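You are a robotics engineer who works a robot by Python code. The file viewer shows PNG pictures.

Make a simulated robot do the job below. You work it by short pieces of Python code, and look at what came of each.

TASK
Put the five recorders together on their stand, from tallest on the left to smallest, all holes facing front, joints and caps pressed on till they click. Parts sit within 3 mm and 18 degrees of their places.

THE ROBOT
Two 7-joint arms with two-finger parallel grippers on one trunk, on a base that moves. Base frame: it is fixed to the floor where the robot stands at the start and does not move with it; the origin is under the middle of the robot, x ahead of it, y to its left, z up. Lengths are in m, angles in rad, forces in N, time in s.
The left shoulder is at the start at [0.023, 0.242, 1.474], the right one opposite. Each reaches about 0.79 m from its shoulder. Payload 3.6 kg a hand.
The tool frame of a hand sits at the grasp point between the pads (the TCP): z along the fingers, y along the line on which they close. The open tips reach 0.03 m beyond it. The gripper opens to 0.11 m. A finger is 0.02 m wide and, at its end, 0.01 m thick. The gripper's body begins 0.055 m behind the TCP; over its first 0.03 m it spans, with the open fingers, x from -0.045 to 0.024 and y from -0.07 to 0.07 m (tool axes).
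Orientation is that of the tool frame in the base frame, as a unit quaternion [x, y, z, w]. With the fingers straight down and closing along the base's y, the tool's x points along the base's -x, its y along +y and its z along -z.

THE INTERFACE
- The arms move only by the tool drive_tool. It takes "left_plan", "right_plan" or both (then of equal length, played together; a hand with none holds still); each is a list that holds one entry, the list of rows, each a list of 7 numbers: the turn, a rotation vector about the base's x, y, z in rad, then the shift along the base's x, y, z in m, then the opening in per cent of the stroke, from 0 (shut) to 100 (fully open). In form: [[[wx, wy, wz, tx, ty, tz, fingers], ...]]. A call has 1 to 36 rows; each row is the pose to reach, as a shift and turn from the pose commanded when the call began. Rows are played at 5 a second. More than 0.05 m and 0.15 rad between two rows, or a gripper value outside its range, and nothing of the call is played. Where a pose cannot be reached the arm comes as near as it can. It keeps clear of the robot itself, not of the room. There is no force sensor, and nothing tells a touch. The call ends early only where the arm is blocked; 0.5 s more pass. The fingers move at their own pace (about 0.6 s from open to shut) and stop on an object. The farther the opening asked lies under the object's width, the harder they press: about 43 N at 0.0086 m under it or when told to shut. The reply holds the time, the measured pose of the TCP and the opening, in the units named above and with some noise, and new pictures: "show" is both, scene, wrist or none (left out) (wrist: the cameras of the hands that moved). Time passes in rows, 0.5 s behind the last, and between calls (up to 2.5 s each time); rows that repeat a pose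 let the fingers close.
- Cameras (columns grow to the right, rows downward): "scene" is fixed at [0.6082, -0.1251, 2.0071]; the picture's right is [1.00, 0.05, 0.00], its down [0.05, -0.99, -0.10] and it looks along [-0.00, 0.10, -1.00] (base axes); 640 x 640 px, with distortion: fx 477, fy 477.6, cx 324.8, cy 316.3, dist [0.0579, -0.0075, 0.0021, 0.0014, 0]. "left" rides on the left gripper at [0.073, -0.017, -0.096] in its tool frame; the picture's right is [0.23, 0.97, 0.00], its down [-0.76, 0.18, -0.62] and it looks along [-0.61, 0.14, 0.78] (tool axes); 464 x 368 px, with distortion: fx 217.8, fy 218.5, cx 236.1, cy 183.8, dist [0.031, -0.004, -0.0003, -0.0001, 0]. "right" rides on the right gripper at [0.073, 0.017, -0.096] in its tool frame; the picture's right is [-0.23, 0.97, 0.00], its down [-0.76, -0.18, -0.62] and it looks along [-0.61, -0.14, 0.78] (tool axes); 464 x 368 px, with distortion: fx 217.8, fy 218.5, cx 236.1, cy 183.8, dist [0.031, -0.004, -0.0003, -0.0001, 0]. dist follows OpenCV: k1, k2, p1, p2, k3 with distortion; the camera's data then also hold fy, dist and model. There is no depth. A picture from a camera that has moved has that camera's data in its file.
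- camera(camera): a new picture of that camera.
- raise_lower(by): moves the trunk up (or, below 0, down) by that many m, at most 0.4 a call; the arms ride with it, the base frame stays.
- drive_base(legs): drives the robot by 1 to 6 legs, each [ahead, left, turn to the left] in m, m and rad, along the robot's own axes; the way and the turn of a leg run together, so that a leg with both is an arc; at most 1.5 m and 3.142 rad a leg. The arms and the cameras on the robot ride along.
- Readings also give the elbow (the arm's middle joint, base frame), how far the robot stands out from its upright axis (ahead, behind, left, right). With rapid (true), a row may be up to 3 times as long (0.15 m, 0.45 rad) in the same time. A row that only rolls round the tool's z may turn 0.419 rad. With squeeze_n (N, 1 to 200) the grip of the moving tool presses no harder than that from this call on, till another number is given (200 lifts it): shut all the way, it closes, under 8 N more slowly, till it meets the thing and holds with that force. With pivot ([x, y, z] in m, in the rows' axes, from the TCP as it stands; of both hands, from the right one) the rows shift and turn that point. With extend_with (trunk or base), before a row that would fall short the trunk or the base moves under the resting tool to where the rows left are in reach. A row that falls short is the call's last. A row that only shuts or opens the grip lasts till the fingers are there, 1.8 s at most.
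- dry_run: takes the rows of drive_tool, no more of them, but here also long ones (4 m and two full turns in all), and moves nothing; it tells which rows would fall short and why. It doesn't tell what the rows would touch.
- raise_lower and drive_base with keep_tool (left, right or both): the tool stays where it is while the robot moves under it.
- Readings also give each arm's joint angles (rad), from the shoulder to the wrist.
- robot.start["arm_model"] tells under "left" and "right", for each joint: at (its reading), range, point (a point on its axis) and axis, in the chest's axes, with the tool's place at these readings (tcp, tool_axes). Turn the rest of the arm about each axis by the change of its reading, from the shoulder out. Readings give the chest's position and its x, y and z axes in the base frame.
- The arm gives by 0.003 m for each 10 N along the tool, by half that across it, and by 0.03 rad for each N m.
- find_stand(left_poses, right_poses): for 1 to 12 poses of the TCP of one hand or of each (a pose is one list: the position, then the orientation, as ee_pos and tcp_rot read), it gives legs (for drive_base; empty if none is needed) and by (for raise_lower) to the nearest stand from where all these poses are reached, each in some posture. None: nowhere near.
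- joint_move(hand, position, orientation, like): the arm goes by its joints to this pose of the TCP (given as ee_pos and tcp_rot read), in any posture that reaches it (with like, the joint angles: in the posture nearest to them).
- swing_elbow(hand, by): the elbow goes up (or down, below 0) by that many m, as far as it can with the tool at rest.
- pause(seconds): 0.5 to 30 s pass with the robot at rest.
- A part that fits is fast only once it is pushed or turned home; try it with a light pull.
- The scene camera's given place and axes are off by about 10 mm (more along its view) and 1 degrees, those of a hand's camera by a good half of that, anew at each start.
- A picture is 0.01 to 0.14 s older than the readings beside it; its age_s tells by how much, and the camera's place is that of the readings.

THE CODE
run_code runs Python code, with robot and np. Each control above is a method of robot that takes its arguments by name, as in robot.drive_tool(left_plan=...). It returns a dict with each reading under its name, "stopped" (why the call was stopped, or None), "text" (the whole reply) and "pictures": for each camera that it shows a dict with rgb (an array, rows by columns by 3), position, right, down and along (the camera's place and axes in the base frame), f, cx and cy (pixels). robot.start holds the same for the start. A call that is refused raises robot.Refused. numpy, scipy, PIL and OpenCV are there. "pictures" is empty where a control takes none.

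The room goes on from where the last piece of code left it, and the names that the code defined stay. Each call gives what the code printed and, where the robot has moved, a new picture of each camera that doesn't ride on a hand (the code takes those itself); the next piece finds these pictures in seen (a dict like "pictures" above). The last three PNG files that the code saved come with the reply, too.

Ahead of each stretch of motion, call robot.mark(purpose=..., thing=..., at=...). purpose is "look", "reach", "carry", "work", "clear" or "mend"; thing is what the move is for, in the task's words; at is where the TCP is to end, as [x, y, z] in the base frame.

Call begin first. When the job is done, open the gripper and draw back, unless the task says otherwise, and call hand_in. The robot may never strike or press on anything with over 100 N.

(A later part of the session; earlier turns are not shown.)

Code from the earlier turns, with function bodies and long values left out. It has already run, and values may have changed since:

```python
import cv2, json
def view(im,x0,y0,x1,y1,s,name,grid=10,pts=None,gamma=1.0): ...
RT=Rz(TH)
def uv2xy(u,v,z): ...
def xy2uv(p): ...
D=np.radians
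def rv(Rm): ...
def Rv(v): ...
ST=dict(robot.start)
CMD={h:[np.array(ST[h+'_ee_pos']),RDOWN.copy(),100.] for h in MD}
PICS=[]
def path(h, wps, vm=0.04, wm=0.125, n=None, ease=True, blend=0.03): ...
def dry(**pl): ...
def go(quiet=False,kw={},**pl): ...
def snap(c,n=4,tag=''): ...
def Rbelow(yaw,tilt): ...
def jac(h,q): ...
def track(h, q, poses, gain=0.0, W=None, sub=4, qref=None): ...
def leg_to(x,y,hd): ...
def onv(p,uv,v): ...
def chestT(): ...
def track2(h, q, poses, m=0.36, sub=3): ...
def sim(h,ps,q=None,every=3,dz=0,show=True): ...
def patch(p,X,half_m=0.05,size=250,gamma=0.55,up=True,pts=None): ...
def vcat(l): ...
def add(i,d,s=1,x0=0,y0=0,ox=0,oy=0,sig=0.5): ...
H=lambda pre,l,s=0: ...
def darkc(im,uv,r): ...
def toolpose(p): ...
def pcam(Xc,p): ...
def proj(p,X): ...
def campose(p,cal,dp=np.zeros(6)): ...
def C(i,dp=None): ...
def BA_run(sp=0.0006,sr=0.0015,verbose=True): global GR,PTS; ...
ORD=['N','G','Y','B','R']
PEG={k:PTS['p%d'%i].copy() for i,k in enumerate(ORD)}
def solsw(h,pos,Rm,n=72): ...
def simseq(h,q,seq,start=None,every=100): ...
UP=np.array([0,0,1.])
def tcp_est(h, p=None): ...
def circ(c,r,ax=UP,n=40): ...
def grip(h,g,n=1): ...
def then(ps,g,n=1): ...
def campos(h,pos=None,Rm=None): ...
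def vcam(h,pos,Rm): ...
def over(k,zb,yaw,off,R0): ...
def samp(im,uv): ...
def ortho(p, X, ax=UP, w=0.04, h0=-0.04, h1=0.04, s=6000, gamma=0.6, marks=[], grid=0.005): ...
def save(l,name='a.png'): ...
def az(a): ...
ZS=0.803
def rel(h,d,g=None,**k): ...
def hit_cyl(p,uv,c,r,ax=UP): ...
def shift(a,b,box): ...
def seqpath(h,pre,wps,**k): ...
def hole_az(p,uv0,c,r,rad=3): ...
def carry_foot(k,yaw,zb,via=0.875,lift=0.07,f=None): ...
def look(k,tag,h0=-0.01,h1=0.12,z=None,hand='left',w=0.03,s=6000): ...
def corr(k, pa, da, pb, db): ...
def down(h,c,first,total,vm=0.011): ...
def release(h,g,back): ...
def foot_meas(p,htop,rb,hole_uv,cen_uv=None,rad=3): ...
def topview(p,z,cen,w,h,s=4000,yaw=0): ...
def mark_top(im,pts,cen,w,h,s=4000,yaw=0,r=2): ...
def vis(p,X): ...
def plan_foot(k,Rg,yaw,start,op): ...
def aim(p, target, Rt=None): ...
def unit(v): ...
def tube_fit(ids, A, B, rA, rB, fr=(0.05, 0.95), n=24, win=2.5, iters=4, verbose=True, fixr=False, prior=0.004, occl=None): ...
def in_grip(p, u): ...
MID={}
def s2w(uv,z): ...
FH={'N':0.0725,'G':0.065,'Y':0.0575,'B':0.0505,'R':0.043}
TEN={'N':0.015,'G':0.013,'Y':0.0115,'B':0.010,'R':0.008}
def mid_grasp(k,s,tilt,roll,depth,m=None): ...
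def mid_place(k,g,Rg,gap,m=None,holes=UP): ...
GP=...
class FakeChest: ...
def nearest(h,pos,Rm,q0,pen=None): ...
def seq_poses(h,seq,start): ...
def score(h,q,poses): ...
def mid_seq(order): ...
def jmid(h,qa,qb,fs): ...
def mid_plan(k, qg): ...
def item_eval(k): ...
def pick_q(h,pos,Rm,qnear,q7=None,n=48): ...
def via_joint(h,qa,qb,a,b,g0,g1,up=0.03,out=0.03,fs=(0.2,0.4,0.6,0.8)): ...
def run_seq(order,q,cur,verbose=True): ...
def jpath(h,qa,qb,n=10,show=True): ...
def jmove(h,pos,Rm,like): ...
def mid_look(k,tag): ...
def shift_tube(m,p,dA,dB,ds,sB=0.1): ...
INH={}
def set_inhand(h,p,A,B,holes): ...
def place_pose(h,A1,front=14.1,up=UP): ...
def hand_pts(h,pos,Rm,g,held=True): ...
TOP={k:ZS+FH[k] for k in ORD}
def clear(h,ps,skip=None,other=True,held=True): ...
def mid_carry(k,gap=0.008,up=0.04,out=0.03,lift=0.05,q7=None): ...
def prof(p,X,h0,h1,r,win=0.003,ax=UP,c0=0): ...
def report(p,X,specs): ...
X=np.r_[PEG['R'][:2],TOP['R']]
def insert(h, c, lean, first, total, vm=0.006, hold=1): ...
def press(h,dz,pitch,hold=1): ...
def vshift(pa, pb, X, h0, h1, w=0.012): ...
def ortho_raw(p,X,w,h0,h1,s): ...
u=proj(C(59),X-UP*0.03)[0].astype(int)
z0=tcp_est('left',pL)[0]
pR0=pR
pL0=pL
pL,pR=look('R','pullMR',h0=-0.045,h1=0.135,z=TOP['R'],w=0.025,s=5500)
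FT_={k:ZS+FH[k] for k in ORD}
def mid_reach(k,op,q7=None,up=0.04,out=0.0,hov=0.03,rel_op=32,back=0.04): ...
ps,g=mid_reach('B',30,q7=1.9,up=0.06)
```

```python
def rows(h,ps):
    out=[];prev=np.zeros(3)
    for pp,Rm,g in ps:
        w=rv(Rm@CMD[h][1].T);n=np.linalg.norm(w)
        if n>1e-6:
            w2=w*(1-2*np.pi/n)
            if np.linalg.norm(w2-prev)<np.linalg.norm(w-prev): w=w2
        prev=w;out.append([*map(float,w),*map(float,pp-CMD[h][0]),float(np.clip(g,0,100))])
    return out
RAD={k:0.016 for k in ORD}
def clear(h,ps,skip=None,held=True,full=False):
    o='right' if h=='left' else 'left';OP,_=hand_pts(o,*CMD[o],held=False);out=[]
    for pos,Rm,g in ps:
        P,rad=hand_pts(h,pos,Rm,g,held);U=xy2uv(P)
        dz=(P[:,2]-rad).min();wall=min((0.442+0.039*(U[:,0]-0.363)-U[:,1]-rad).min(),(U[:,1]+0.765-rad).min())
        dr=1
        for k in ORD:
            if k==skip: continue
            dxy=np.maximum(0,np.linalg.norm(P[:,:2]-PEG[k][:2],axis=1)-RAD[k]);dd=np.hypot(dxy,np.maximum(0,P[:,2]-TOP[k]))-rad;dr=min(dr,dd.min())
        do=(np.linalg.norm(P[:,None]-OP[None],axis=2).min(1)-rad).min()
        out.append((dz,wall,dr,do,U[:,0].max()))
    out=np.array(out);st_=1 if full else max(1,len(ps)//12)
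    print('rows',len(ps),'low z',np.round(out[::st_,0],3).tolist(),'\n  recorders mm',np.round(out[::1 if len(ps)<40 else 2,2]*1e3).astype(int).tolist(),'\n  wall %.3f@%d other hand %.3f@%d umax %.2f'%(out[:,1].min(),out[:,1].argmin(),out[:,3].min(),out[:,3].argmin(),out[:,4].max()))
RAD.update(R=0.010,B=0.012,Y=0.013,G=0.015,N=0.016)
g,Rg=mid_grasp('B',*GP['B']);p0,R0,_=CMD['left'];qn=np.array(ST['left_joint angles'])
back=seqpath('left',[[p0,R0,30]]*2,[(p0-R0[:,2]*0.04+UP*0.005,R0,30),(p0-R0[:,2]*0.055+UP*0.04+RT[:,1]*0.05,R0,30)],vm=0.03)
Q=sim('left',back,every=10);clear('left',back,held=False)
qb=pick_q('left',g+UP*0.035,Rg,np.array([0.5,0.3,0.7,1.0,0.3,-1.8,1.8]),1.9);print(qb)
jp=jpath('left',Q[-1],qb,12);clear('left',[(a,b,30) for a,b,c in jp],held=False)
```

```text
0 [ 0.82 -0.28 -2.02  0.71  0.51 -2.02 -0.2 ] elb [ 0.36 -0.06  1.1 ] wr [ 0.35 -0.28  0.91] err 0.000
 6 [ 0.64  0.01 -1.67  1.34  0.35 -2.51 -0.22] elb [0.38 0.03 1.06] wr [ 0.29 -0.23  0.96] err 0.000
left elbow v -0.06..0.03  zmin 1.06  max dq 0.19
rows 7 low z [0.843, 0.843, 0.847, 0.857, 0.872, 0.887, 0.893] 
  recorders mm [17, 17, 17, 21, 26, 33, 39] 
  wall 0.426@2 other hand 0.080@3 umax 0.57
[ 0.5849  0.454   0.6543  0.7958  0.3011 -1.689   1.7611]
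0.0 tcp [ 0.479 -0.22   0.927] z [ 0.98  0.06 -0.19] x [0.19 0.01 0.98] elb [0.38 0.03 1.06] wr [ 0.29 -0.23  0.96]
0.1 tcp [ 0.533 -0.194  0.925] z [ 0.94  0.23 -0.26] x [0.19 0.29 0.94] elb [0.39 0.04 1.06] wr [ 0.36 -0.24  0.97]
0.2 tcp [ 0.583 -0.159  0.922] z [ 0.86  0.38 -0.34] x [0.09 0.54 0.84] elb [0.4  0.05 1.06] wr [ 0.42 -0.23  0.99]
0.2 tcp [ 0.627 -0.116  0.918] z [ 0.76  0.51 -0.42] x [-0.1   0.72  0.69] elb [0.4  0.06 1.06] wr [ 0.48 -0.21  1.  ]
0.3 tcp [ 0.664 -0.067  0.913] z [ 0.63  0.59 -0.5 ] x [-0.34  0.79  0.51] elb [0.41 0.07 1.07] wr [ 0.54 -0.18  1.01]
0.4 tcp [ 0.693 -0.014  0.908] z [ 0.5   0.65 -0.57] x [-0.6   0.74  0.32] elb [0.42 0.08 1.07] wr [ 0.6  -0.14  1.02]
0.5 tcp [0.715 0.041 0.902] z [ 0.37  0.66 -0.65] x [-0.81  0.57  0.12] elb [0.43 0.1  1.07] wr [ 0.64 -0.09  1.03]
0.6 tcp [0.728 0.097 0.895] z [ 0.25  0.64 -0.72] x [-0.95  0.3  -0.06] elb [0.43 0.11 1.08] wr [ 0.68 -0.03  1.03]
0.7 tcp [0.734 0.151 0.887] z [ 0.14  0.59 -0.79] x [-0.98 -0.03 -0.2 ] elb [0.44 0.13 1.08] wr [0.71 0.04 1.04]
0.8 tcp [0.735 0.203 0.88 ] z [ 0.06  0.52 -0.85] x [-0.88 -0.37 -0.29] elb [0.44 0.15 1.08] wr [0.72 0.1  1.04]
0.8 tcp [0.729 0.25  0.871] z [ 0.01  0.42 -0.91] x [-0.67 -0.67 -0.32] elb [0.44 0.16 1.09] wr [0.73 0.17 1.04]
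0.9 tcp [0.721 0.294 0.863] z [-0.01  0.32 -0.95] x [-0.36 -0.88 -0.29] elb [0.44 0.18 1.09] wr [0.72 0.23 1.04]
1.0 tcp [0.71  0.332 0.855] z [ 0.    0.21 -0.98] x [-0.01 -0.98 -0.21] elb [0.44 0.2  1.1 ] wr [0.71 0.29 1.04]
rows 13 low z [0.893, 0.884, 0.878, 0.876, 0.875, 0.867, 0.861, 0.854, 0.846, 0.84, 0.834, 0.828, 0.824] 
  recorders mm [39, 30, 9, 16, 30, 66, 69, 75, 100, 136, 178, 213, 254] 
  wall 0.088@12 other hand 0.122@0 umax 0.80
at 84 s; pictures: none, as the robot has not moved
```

```python
back=seqpath('left',[[p0,R0,30]]*2,[(p0-R0[:,2]*0.04+UP*0.01,R0,30),(p0-R0[:,2]*0.04+UP*0.085+RT[:,1]*0.05,R0,30)],vm=0.035,blend=0.015)
Q=sim('left',back,every=10);clear('left',back,held=False)
qb=pick_q('left',g+UP*0.04,Rg,np.array([0.5,0.3,0.7,1.0,0.3,-1.8,1.8]),1.9)
jp=jpath('left',Q[-1],qb,20,show=False);clear('left',[(a,b,30) for a,b,c in jp],held=False)
d=dry(left=back)
if 'every row' in d['text']:
    robot.mark(purpose='clear',thing='red middle joint',at=back[-1][0].tolist())
    go(left=back);pR=snap('right',6,'afterMR');pL=snap('left',4,'afterMR')
    jp=jpath('left',np.array(ST['left_joint angles']),qb,20,show=False);clear('left',[(a,b,30) for a,b,c in jp],held=False)
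    save([ortho(C(pR),X,w=0.025,h0=-0.05,h1=0.135,s=4500),view(pL['rgb'],0,0,464,280,2,None,grid=0,gamma=0.7)])
    report(pR,X,[('waist',-28,-22,6.5),('bulb',-14,-9,9),('low',4,10,7.3),('mid',55,65,7.8),('top',95,108,8.3)])
```

```text
0 [ 0.82 -0.28 -2.02  0.71  0.51 -2.02 -0.2 ] elb [ 0.36 -0.06  1.1 ] wr [ 0.35 -0.28  0.91] err 0.000
 7 [ 0.65  0.06 -1.57  1.5   0.31 -2.55 -0.35] elb [0.39 0.04 1.06] wr [ 0.31 -0.23  1.  ] err 0.000
left elbow v -0.06..0.04  zmin 1.06  max dq 0.21
rows 8 low z [0.843, 0.843, 0.848, 0.86, 0.882, 0.906, 0.927, 0.935] 
  recorders mm [17, 17, 16, 26, 22, 19, 23, 26] 
  wall 0.426@2 other hand 0.075@3 umax 0.57
rows 21 low z [0.935, 0.929, 0.923, 0.919, 0.916, 0.915, 0.914, 0.911, 0.906, 0.9, 0.895, 0.889, 0.881, 0.874, 0.867, 0.861, 0.854, 0.848, 0.841, 0.835, 0.829] 
  recorders mm [26, 24, 26, 6, 29, 49, 43, 66, 95, 109, 102, 102, 107, 117, 132, 151, 174, 195, 212, 232, 255] 
  wall 0.088@20 other hand 0.122@0 umax 0.81
dry: every row is in reach
left pos [ 0.5262 -0.1236  0.9686] err mm [-0.1 -0.7 -0.3] rot err [-0.003 -0.001 -0.004] w 0.033 
   q [0.766, 0.058, -1.71, 1.501, 0.621, -2.728, -0.086] elbow uv [0.415 0.029 1.081]
t 86.5 base [0.1108, -0.0574, -0.244] chest [0.1293, -0.0643, 1.3204]
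rows 21 low z [0.935, 0.931, 0.928, 0.926, 0.926, 0.926, 0.926, 0.921, 0.916, 0.911, 0.905, 0.898, 0.891, 0.883, 0.875, 0.868, 0.86, 0.852, 0.845, 0.837, 0.829] 
  recorders mm [27, 23, 32, 6, 23, 40, 56, 59, 87, 114, 110, 106, 108, 117, 131, 150, 173, 191, 210, 231, 255] 
  wall 0.088@20 other hand 0.122@0 umax 0.81
pic 66 waist:[1.06, 6.88] bulb:[0.77, 9.26] low:[0.91, 7.68] mid:[0.87, 8.13] top:[0.75, 8.3]
at 86 s; pictures: scene, a.png
```

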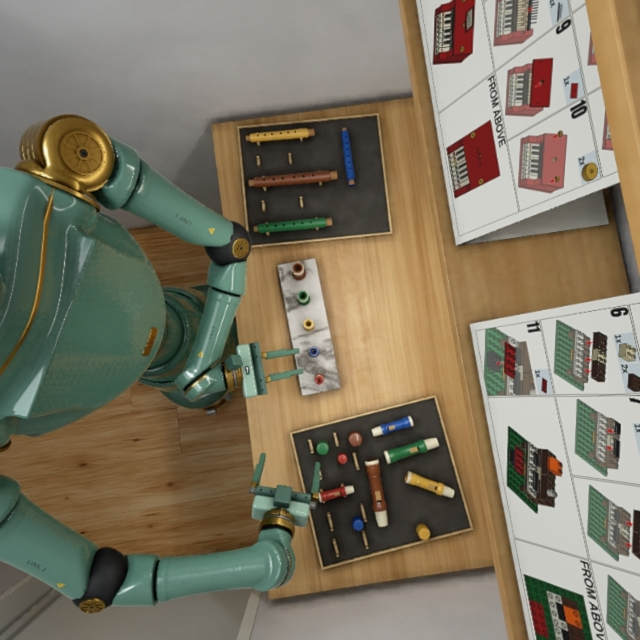

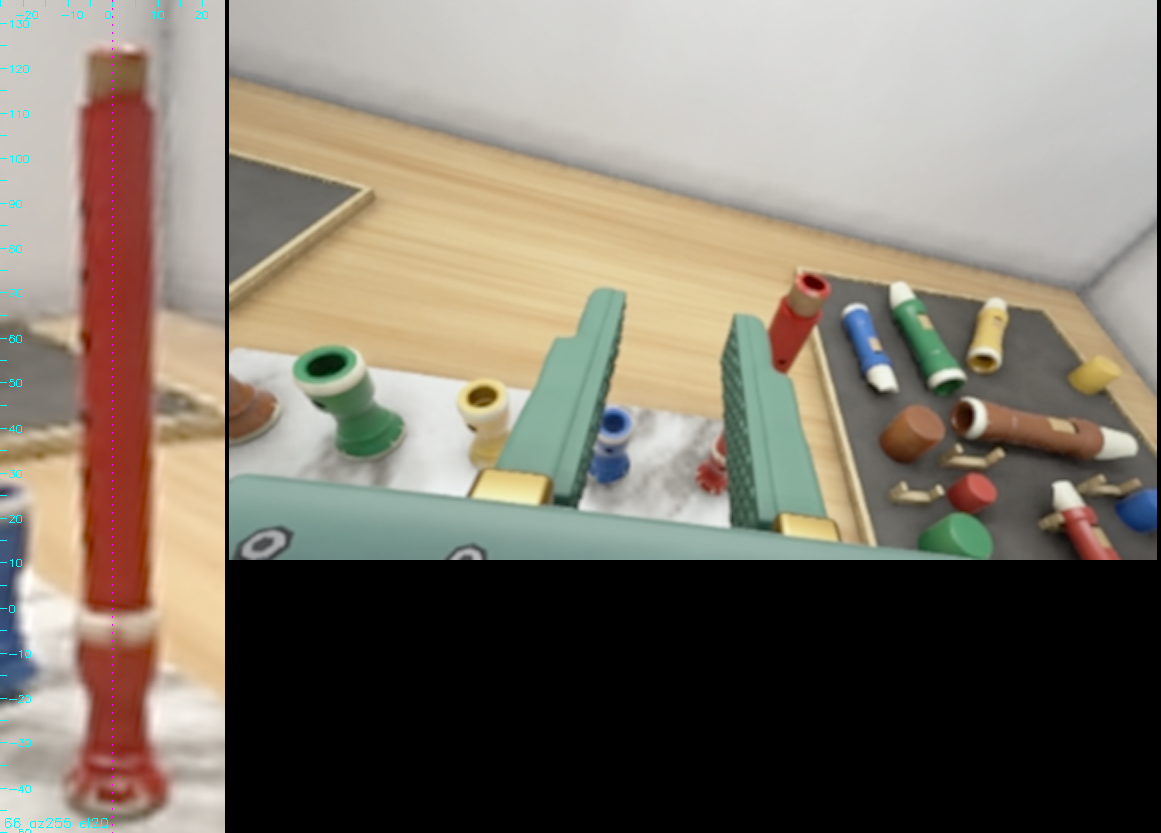

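```python
p0,R0,_=CMD['left'];qn=np.array(ST['left_joint angles'])
fs=(0.12,0.3,0.5,0.7,0.87);Rs=jmid('left',qn,qb,fs)
pts=[uv2xy(0.52,-0.14,0.97),uv2xy(0.60,-0.04,0.97),uv2xy(0.67,0.08,0.955),uv2xy(0.70,0.19,0.93),uv2xy(0.71,0.28,0.90)]
ps=path('left',[(a,b,30) for a,b in zip(pts,Rs)]+[(g+UP*0.05,Rg,30),(g+UP*0.03,Rg,30)],wm=0.14,blend=0.02)
sim('left',ps,every=5);clear('left',ps,held=False)
rr=np.array(rows('left',ps));print(np.linalg.norm(rr[:,:3],axis=1).round(2),np.linalg.norm(np.diff(rr[:,:3],axis=0),axis=1).max())
d=dry(left=ps)
```

```text
0 [ 0.67  0.08 -1.58  1.51  0.42 -2.63 -0.21] elb [0.4  0.04 1.06] wr [ 0.31 -0.23  1.01] err 0.000
 5 [ 0.37  0.17 -1.04  1.68  0.09 -2.5  -0.05] elb [0.35 0.1  1.03] wr [ 0.38 -0.18  1.03] err 0.000
10 [ 0.31  0.18 -0.61  1.7   0.13 -2.4   0.25] elb [0.34 0.12 1.03] wr [ 0.49 -0.13  1.06] err 0.000
15 [ 0.34  0.17 -0.2   1.61  0.17 -2.27  0.54] elb [0.36 0.12 1.03] wr [ 0.59 -0.05  1.08] err 0.000
20 [ 0.41  0.16  0.16  1.46  0.18 -2.16  0.87] elb [0.38 0.12 1.04] wr [0.65 0.05 1.09] err 0.000
25 [ 0.51  0.21  0.47  1.26  0.18 -2.02  1.21] elb [0.41 0.13 1.06] wr [0.7  0.15 1.08] err 0.000
30 [ 0.6   0.34  0.73  0.98  0.18 -1.83  1.57] elb [0.44 0.16 1.08] wr [0.71 0.26 1.06] err 0.000
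33 [ 0.63  0.42  0.77  0.77  0.16 -1.64  1.69] elb [0.45 0.19 1.1 ] wr [0.71 0.29 1.04] err 0.000
left elbow v 0.04..0.19  zmin 1.03  max dq 0.15
rows 34 low z [0.933, 0.928, 0.925, 0.925, 0.929, 0.929, 0.923, 0.918, 0.913, 0.904, 0.896, 0.889, 0.88, 0.871, 0.861, 0.849, 0.831] 
  recorders mm [31, 46, 62, 73, 65, 64, 70, 70, 70, 66, 65, 67, 74, 80, 81, 87, 95, 103, 107, 106, 109, 115, 123, 132, 144, 159, 176, 195, 206, 217, 231, 246, 255, 253] 
  wall 0.089@33 other hand 0.126@0 umax 0.78
[0.06 0.19 0.33 0.46 0.6  0.73 0.87 1.   1.14 1.27 1.41 1.54 1.67 1.8  1.94 2.07 2.2  2.33 2.46 2.59 2.71 2.84 2.97 3.09 3.22 3.34 3.46 3.59 3.71 3.83 3.94
 4.06 4.13 4.14] 0.19561477087145518
dry: every row is in reach
at 86 s; pictures: scene
```

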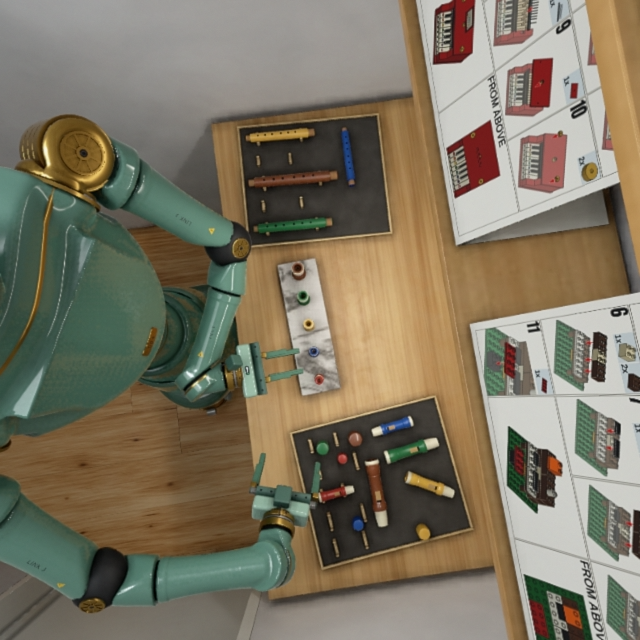

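```python
robot.mark(purpose='reach',thing='blue middle joint',at=g.tolist())
try: go(left=ps)
except robot.Refused as e:
    print('refused',e);go(left=ps[:20],quiet=True);go(left=ps[20:])
pL=mid_look('B','preMB')
```

```text
left pos [0.6355 0.4601 0.8486] err mm [ 0.6  0.8 -1.3] rot err [-0.001  0.    -0.002] w 0.033 
   q [0.609, 0.431, 0.73, 0.778, 0.215, -1.658, 1.71] elbow uv [0.444 0.191 1.095]
t 94.4 base [0.1108, -0.0574, -0.244] chest [0.1299, -0.0641, 1.3202]
pic 68 [ 0.5128  0.4128 -1.2076]
at 94 s; pictures: scene, a.png
```

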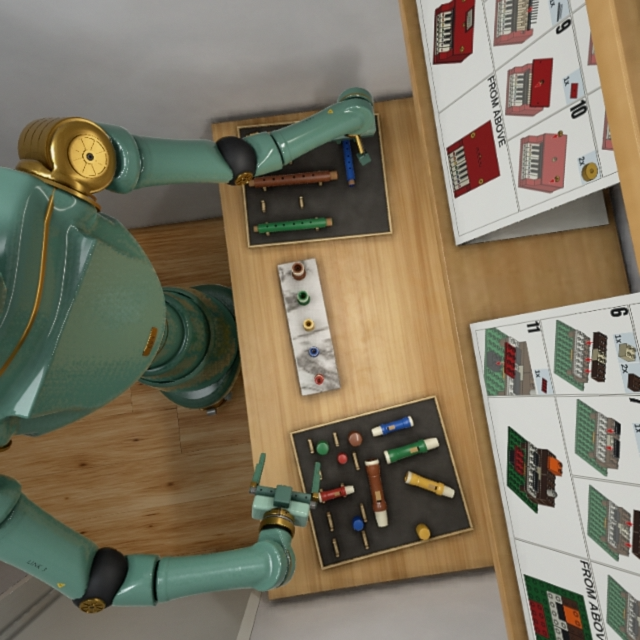

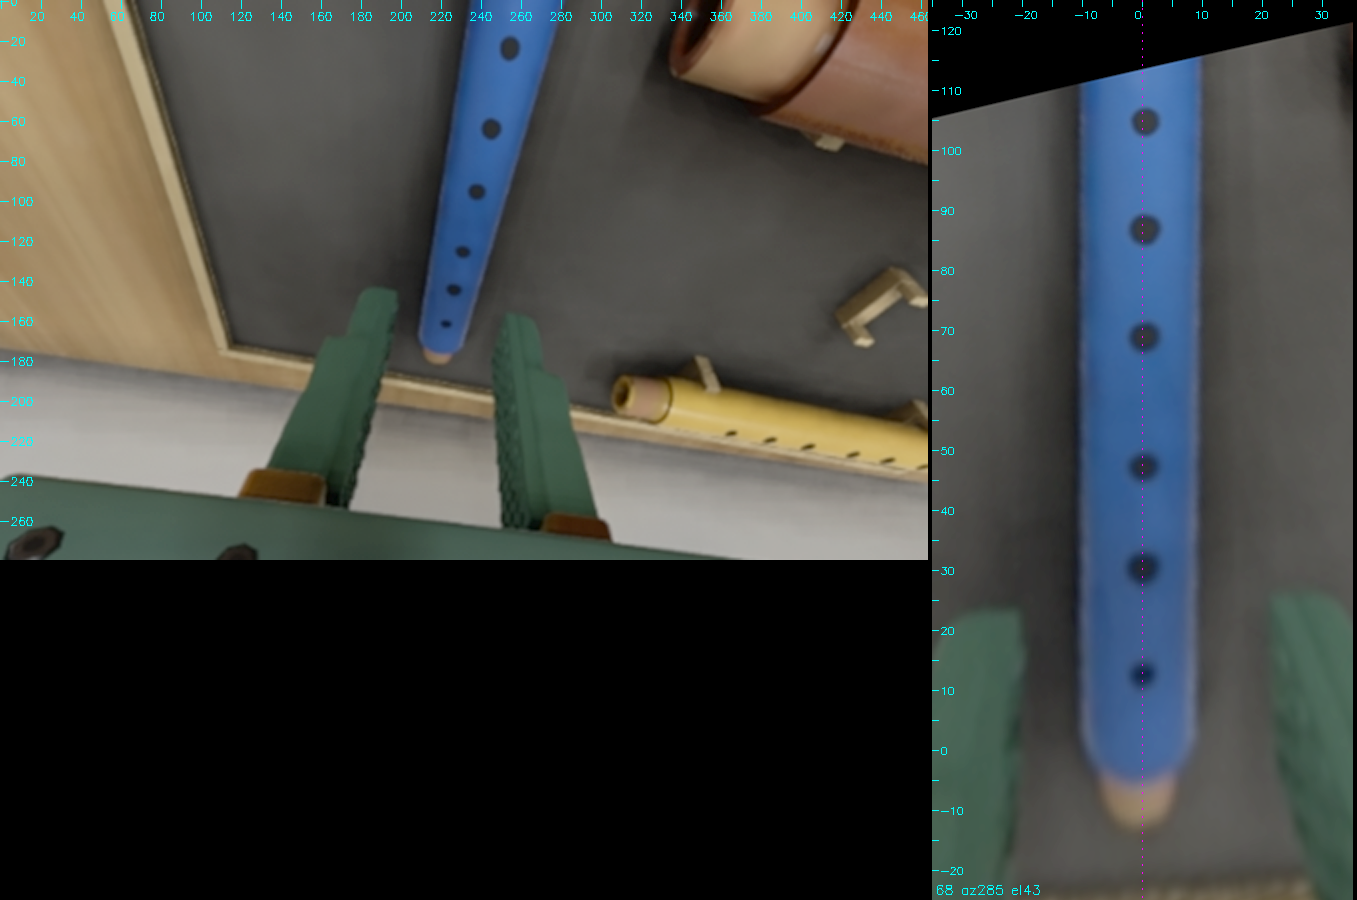

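```python
shift_tube(MID['B'],68,-0.7,-0.2,4.0);MID['B']['A'][2]=0.7972;MID['B']['B'][2]=0.7975
GP['B']=(0.031,D(12),0,0.023)
g,Rg=mid_grasp('B',*GP['B']);tp,tR=aim(PICS[68],g,Rg)
go(left=then(then(path('left',[(tp+UP*0.016,tR,30),(tp,tR,30)],vm=0.014,blend=0.004),30),0))
pL=mid_look('B','gripMB')
```

```text
left pos [0.6339 0.4584 0.8213] err mm [-0.4 -0.9 -0.4] rot err [ 0.005  0.003 -0.001] w 0.0175 
   q [0.632, 0.471, 0.675, 0.604, 0.182, -1.497, 1.698] elbow uv [0.452 0.196 1.106]
t 96.2 base [0.1108, -0.0574, -0.244] chest [0.1298, -0.0641, 1.3202]
pic 69 [-0.3127 -0.8046 -0.2711]
at 96 s; pictures: scene, a.png
```

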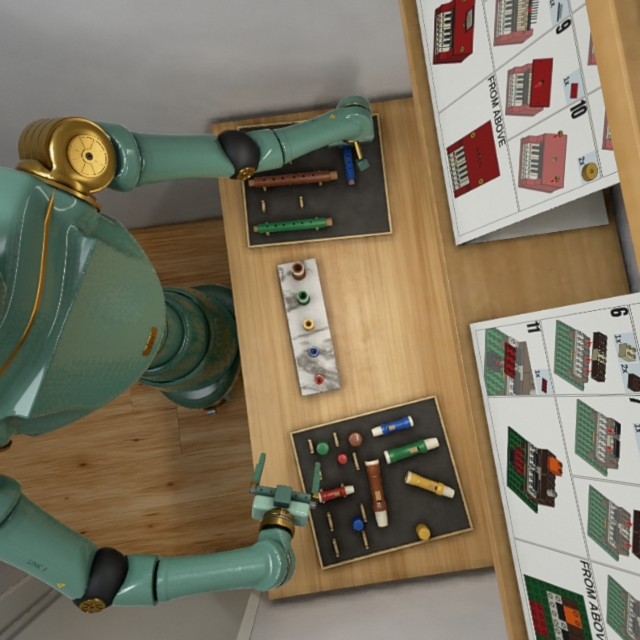

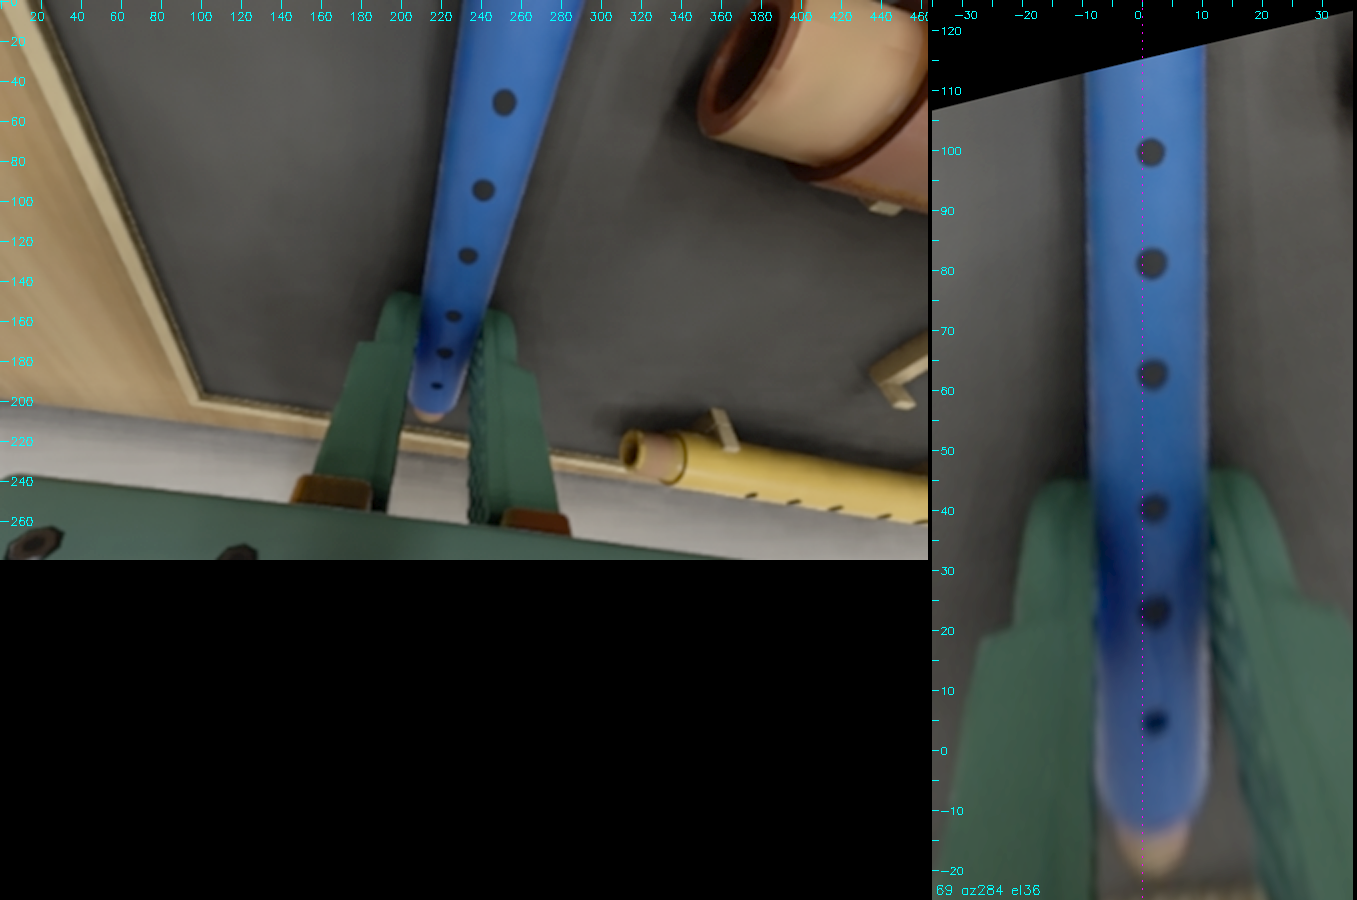

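```python
shift_tube(MID['B'],69,1.6,0.5,0)
set_inhand('left',PICS[69],MID['B']['A'],MID['B']['B'],UP)
TEN['B']=0.009
def mid_carry(k,pts,fs,gap=0.008,lift=0.05,q7=None,droop=0.012):
    g,Rg,_=CMD['left'];p1,R1=place_pose('left',np.r_[PEG[k][:2],FT_[k]+TEN[k]+gap],up=unit(UP-az(14.1)*droop));qn=np.array(ST['left_joint angles'])
    qb=pick_q('left',p1+UP*0.03,R1,qn,q7);print('qb',qb,xy2uv(p1))
    Rs=jmid('left',qn,qb,fs)
    w=[(g+UP*lift,Rg,0)]+[(uv2xy(*a),b,0) for a,b in zip(pts,Rs)]+[(p1+UP*0.03,R1,0),(p1,R1,0)]
    ps=path('left',w,vm=0.04,wm=0.14,blend=0.015)
    for x in ps: x[2]=0
    return ps
ps=mid_carry('B',[(0.71,0.26,0.90),(0.70,0.17,0.94),(0.66,0.07,0.965),(0.60,-0.02,0.975),(0.55,-0.11,0.96)],(0.13,0.3,0.5,0.7,0.88),q7=-0.6)
sim('left',ps,every=5);clear('left',ps,'B');dry(left=ps[:36]);
```

```text
{'A': array([-0.0308,  0.0002,  0.0306]), 'ax': array([ 0.9774, -0.0081, -0.2114]), 'holes': array([-0.2114,  0.0012, -0.9774]), 'L': np.float64(0.13445847213374695)}
qb [ 0.1374 -0.077  -0.8304  1.4284 -0.8958 -1.5772 -1.1327] [ 0.5288 -0.1991  0.9068]
 0 [ 0.62  0.45  0.71  0.71  0.2  -1.6   1.71] elb [0.45 0.19 1.1 ] wr [0.71 0.29 1.03] err 0.000
 5 [ 0.55  0.27  0.53  1.11  0.17 -1.94  1.48] elb [0.42 0.14 1.07] wr [0.71 0.19 1.07] err 0.000
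10 [ 0.47  0.19  0.23  1.31  0.13 -2.12  1.15] elb [0.4  0.12 1.05] wr [0.68 0.08 1.08] err 0.000
15 [ 0.38  0.18 -0.09  1.49  0.12 -2.27  0.79] elb [0.37 0.12 1.04] wr [ 0.62 -0.01  1.07] err 0.000
20 [ 0.32  0.24 -0.44  1.64  0.14 -2.38  0.42] elb [0.36 0.14 1.03] wr [ 0.54 -0.08  1.06] err 0.000
25 [ 0.33  0.31 -0.82  1.76  0.17 -2.46  0.06] elb [0.36 0.15 1.03] wr [ 0.45 -0.12  1.05] err 0.000
30 [ 0.5   0.28 -1.29  1.67  0.16 -2.43 -0.28] elb [0.39 0.12 1.04] wr [ 0.37 -0.17  1.01] err 0.000
34 [ 0.64  0.1  -1.6   1.3   0.14 -2.24 -0.4 ] elb [0.39 0.05 1.06] wr [ 0.34 -0.21  0.94] err 0.000
left elbow v 0.05..0.19  zmin 1.03  max dq 0.18
rows 35 low z [0.802, 0.835, 0.838, 0.845, 0.859, 0.878, 0.899, 0.912, 0.921, 0.923, 0.923, 0.921, 0.919, 0.913, 0.904, 0.894, 0.878, 0.845] 
  recorders mm [242, 239, 221, 204, 189, 176, 165, 155, 143, 129, 119, 111, 106, 102, 102, 104, 99, 92, 87, 84, 77, 73, 64, 61, 62, 62, 60, 56, 50, 45, 34, 29, 39, 34, 34] 
  wall 0.061@0 other hand 0.147@33 umax 0.78
dry: every row is in reach
at 96 s; pictures: scene
```

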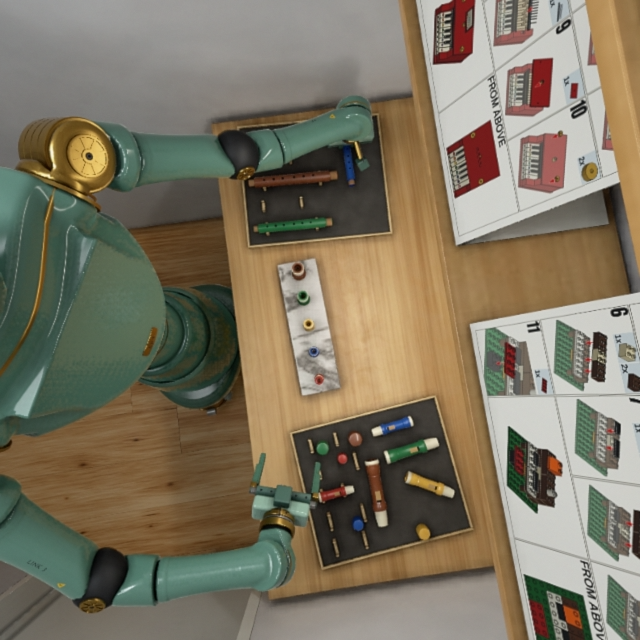

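```python
ps=mid_carry('B',[(0.71,0.26,0.915),(0.70,0.17,0.95),(0.66,0.07,0.97),(0.60,-0.02,0.975),(0.55,-0.11,0.96)],(0.13,0.3,0.5,0.7,0.88),q7=-0.6,lift=0.058)
d=dry(left=ps[:36]);print(len(ps))
def mid_report(k,pL,pR,L,r0,r1,gap=0.008):
    X=np.r_[PEG[k][:2],FT_[k]];z=(TEN[k]+gap)*1e3;rb={'R':9.2,'B':10.3,'Y':11.4,'G':12.5,'N':13.6}[k]
    report(pR,X,[('bulb',-17,-11,rb),('tenon',z-7,z-2,r0*0.67),('low',z+3,z+10,r0),('mid',z+L*0.55,z+L*0.65,(r0+r1)/2),('top',z+L*0.85,z+L*0.95,r1)])
    report(pL,X,[('low',z+58,z+66,r0+.3),('top',z+90,z+100,r1-.2)])
    save([ortho(C(pR),X,w=0.02,h0=-0.022,h1=0.04,s=13000),ortho(C(pL),X,w=0.02,h0=-0.04,h1=0.022,s=13000)],'b.png')
    return X
if 'every row' in d['text']:
    robot.mark(purpose='carry',thing='blue middle joint',at=ps[-1][0].tolist())
    go(left=ps);pL,pR=look('B','overMB',h0=-0.05,h1=0.175,z=FT_['B'],w=0.025,s=4500)
    X=mid_report('B',pL,pR,133,8.7,9.5)
```

```text
qb [ 0.1374 -0.077  -0.8304  1.4284 -0.8958 -1.5772 -1.1327] [ 0.5288 -0.1991  0.9068]
dry: every row is in reach
35
left pos [ 0.5569 -0.097   0.9067] err mm [ 0.1 -0.5 -0.1] rot err [0.002 0.004 0.002] w 0.0175 
   q [0.665, 0.093, -1.635, 1.299, 0.204, -2.272, -0.354] elbow uv [0.396 0.049 1.063]
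t 103.7 base [0.1108, -0.0574, -0.244] chest [0.1318, -0.0649, 1.3198]
pics 70 71 err [ 0.7547 -0.5831 -0.7247]
pic 71 bulb:[0.02, 10.37] tenon:[1.03, 6.25] low:[0.99, 8.23] mid:[0.6, 9.26] top:[0.41, 9.54]
pic 70 low:[0.83, 9.39] top:[1.1, 9.7]
at 104 s; pictures: scene, a.png, b.png
```

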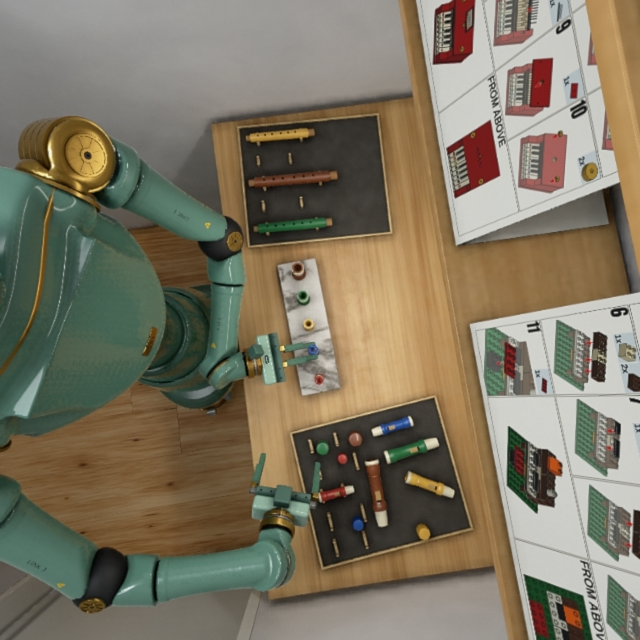

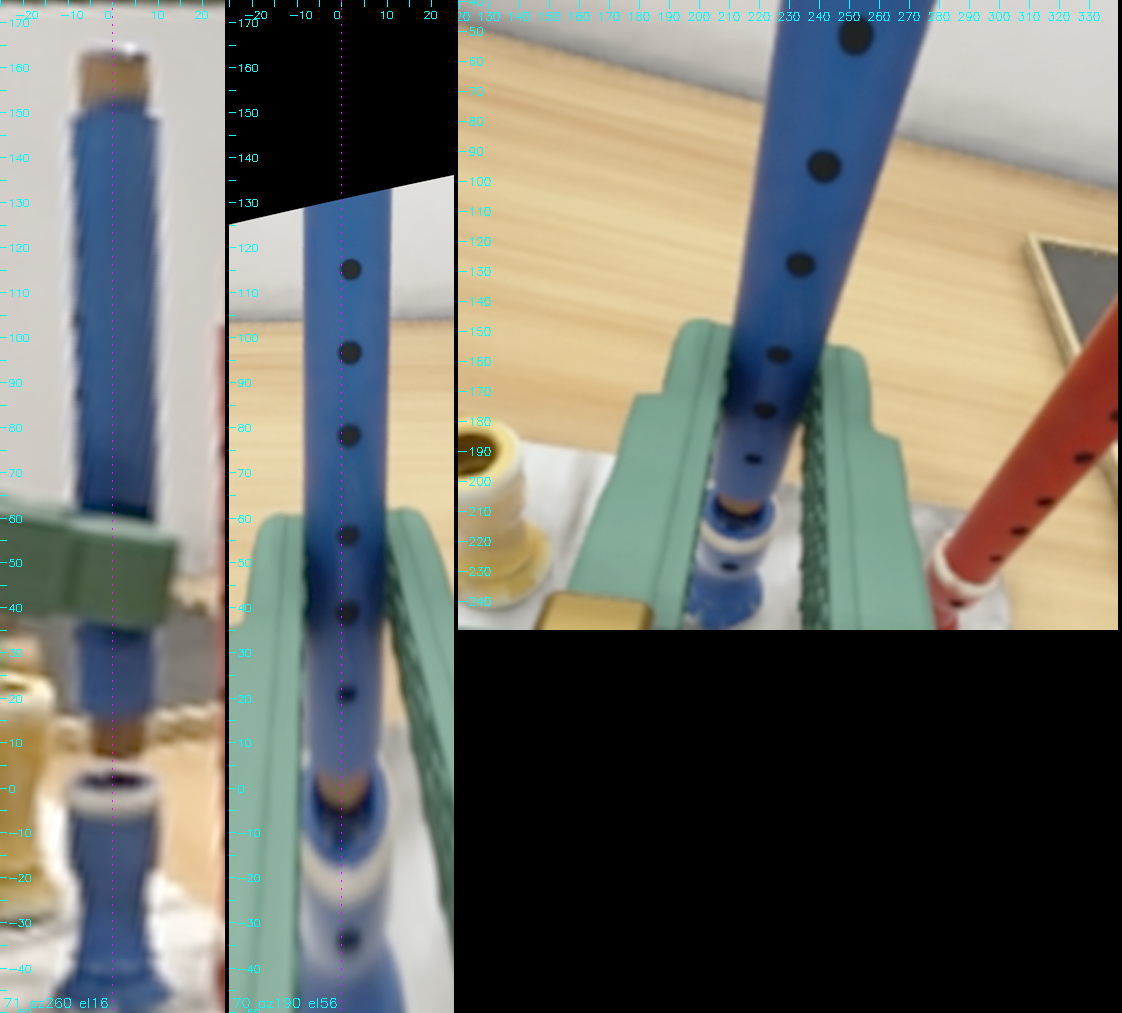

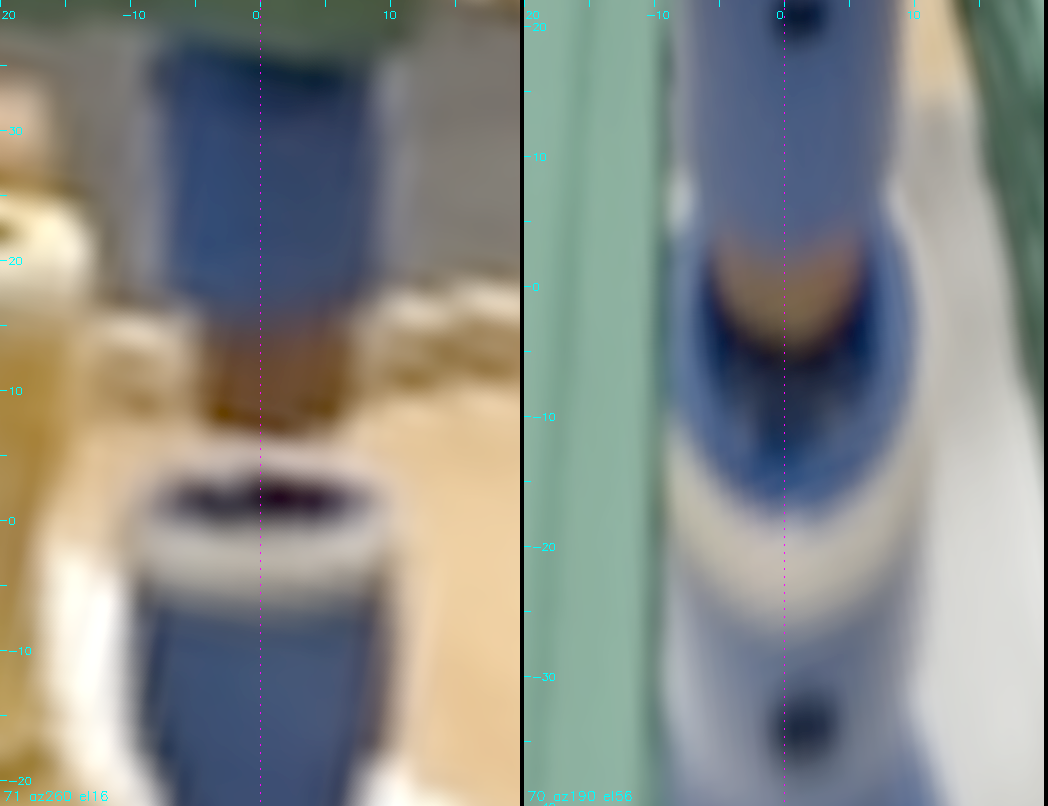

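```python
def insert_press(h,c,lean,seat,over=0.0048,pitch=0.022,first=0.003,vm=0.006):
    ps=insert(h,c,lean,first,seat-0.002,vm=vm,hold=0);s=CMD[h];CMD[h]=list(ps[-1])
    try: ps+=press(h,0.002+over*0.45,pitch*0.5,hold=0)+press(h,0.002+over,pitch,hold=1)
    finally: CMD[h]=s
    return ps
def seat_check(k,pL0,pR0,L,r0,r1,tag):
    X=np.r_[PEG[k][:2],FT_[k]];pL,pR=look(k,tag,h0=-0.05,h1=L*1e-3+0.03,z=FT_[k],w=0.025,s=4200)
    report(pR,X,[('bulb',-17,-11,{'R':9.2,'B':10.3,'Y':11.4,'G':12.5,'N':13.6}[k]),('low',4,11,r0),('mid',L*0.55,L*0.65,(r0+r1)/2),('top',L*0.85,L*0.95,r1)])
    print('in hand',shift(pL0['rgb'],pL['rgb'],(225,45,260,140)))
    save([ortho(C(pR),X,w=0.02,h0=-0.022,h1=0.025,s=12000),ortho(C(pL),X,w=0.02,h0=-0.032,h1=0.015,s=12000)],'b.png');return pL,pR
c=corr('B',pR,-0.9,pL,0.0);lean=corr('B',pR,-0.55,pL,0.7)/0.1;print(c,lean)
ps=insert_press('left',c,lean,0.0143)
robot.mark(purpose='work',thing='blue middle joint',at=ps[-1][0].tolist())
go(left=ps);pL0,pR0=pL,pR;pL,pR=seat_check('B',pL,pR,133,8.7,9.5,'setMB')
a=vshift(pR0,pR,X,-0.05,-0.003);print('foot',a)
```

```text
[-0.0009 -0.0002  0.    ] [-0.0071 -0.0084  0.    ]
left pos [ 0.556  -0.0967  0.8934] err mm [-0.1 -0.3  5. ] rot err [ 0.001 -0.014 -0.001] w 0.0175 
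   q [0.658, 0.077, -1.649, 1.243, 0.192, -2.222, -0.337] elbow uv [0.393 0.047 1.058]
t 105.3 base [0.1108, -0.0574, -0.244] chest [0.1303, -0.0647, 1.3199]
pics 72 73 err [ 1.2828 -0.5951  3.2839]
pic 73 bulb:[0.03, 10.39] low:[0.08, 8.59] mid:[0.51, 9.34] top:[0.79, 9.58]
in hand (array([-0.0044,  0.0269]), 0.9983473776697723)
foot (0.06, -0.12)
at 105 s; pictures: scene, a.png, b.png
```

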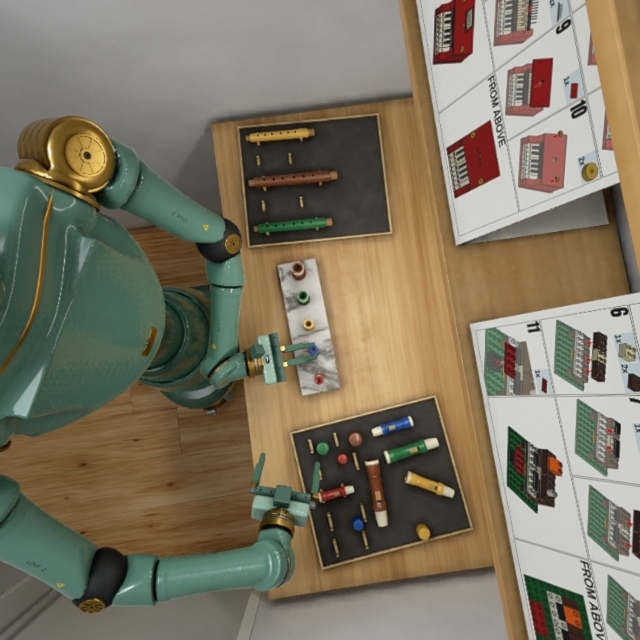

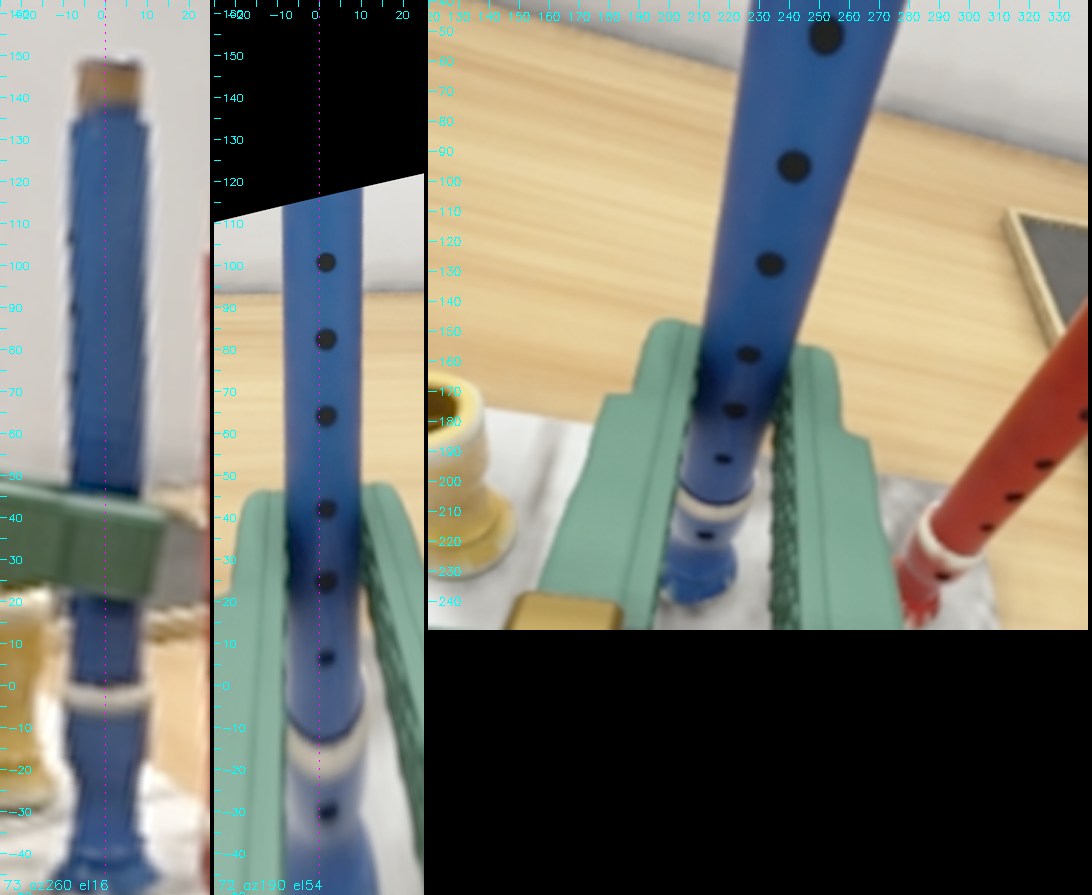

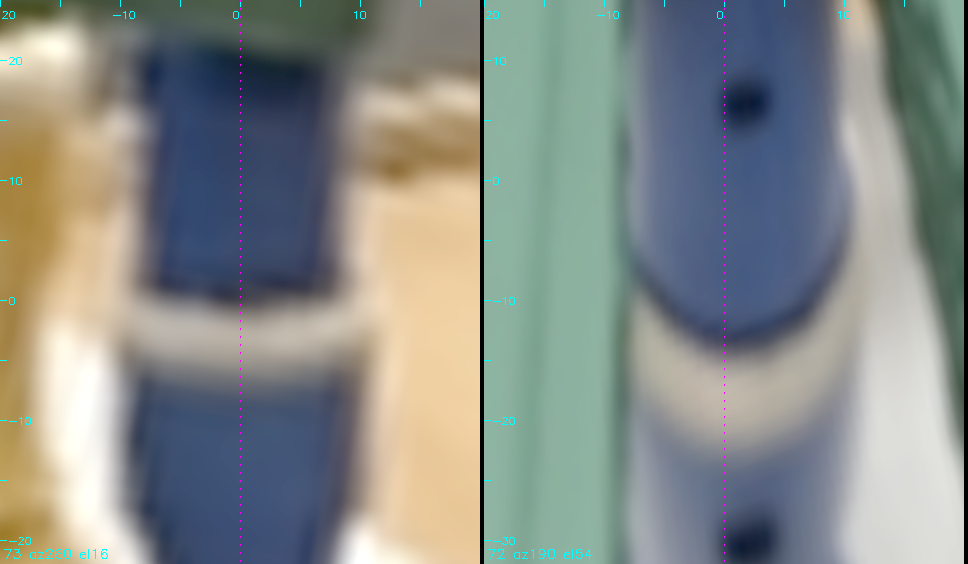

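```python
go(left=press('left',0.003,0.004));pL0,pR0=pL,pR;pL,pR=seat_check('B',pL,pR,133,8.7,9.5,'setMB2')
print('top',vshift(pR0,pR,X,0.125,0.155),'foot',vshift(pR0,pR,X,-0.05,-0.003),'foot in left cam',shift(pL0['rgb'],pL['rgb'],(206,209,225,235)))
```

```text
left pos [ 0.555  -0.0967  0.8909] err mm [-1.1 -0.3  5.4] rot err [ 0.007 -0.024 -0.   ] w 0.0175 
   q [0.658, 0.068, -1.653, 1.223, 0.185, -2.218, -0.335] elbow uv [0.39  0.044 1.06 ]
t 106.0 base [0.1108, -0.0574, -0.244] chest [0.1285, -0.0625, 1.3204]
pics 74 75 err [-0.2153 -1.0161  5.2591]
pic 75 bulb:[-0.0, 10.4] low:[0.04, 8.58] mid:[-0.14, 9.31] top:[-0.25, 9.55]
in hand (array([0.046 , 0.0368]), 0.9993978316579789)
top (-1.11, -1.24) foot (0.01, 0.2) foot in left cam (array([ 0.1168, -0.7085]), 0.997381002531884)
at 106 s; pictures: scene, a.png, b.png
```

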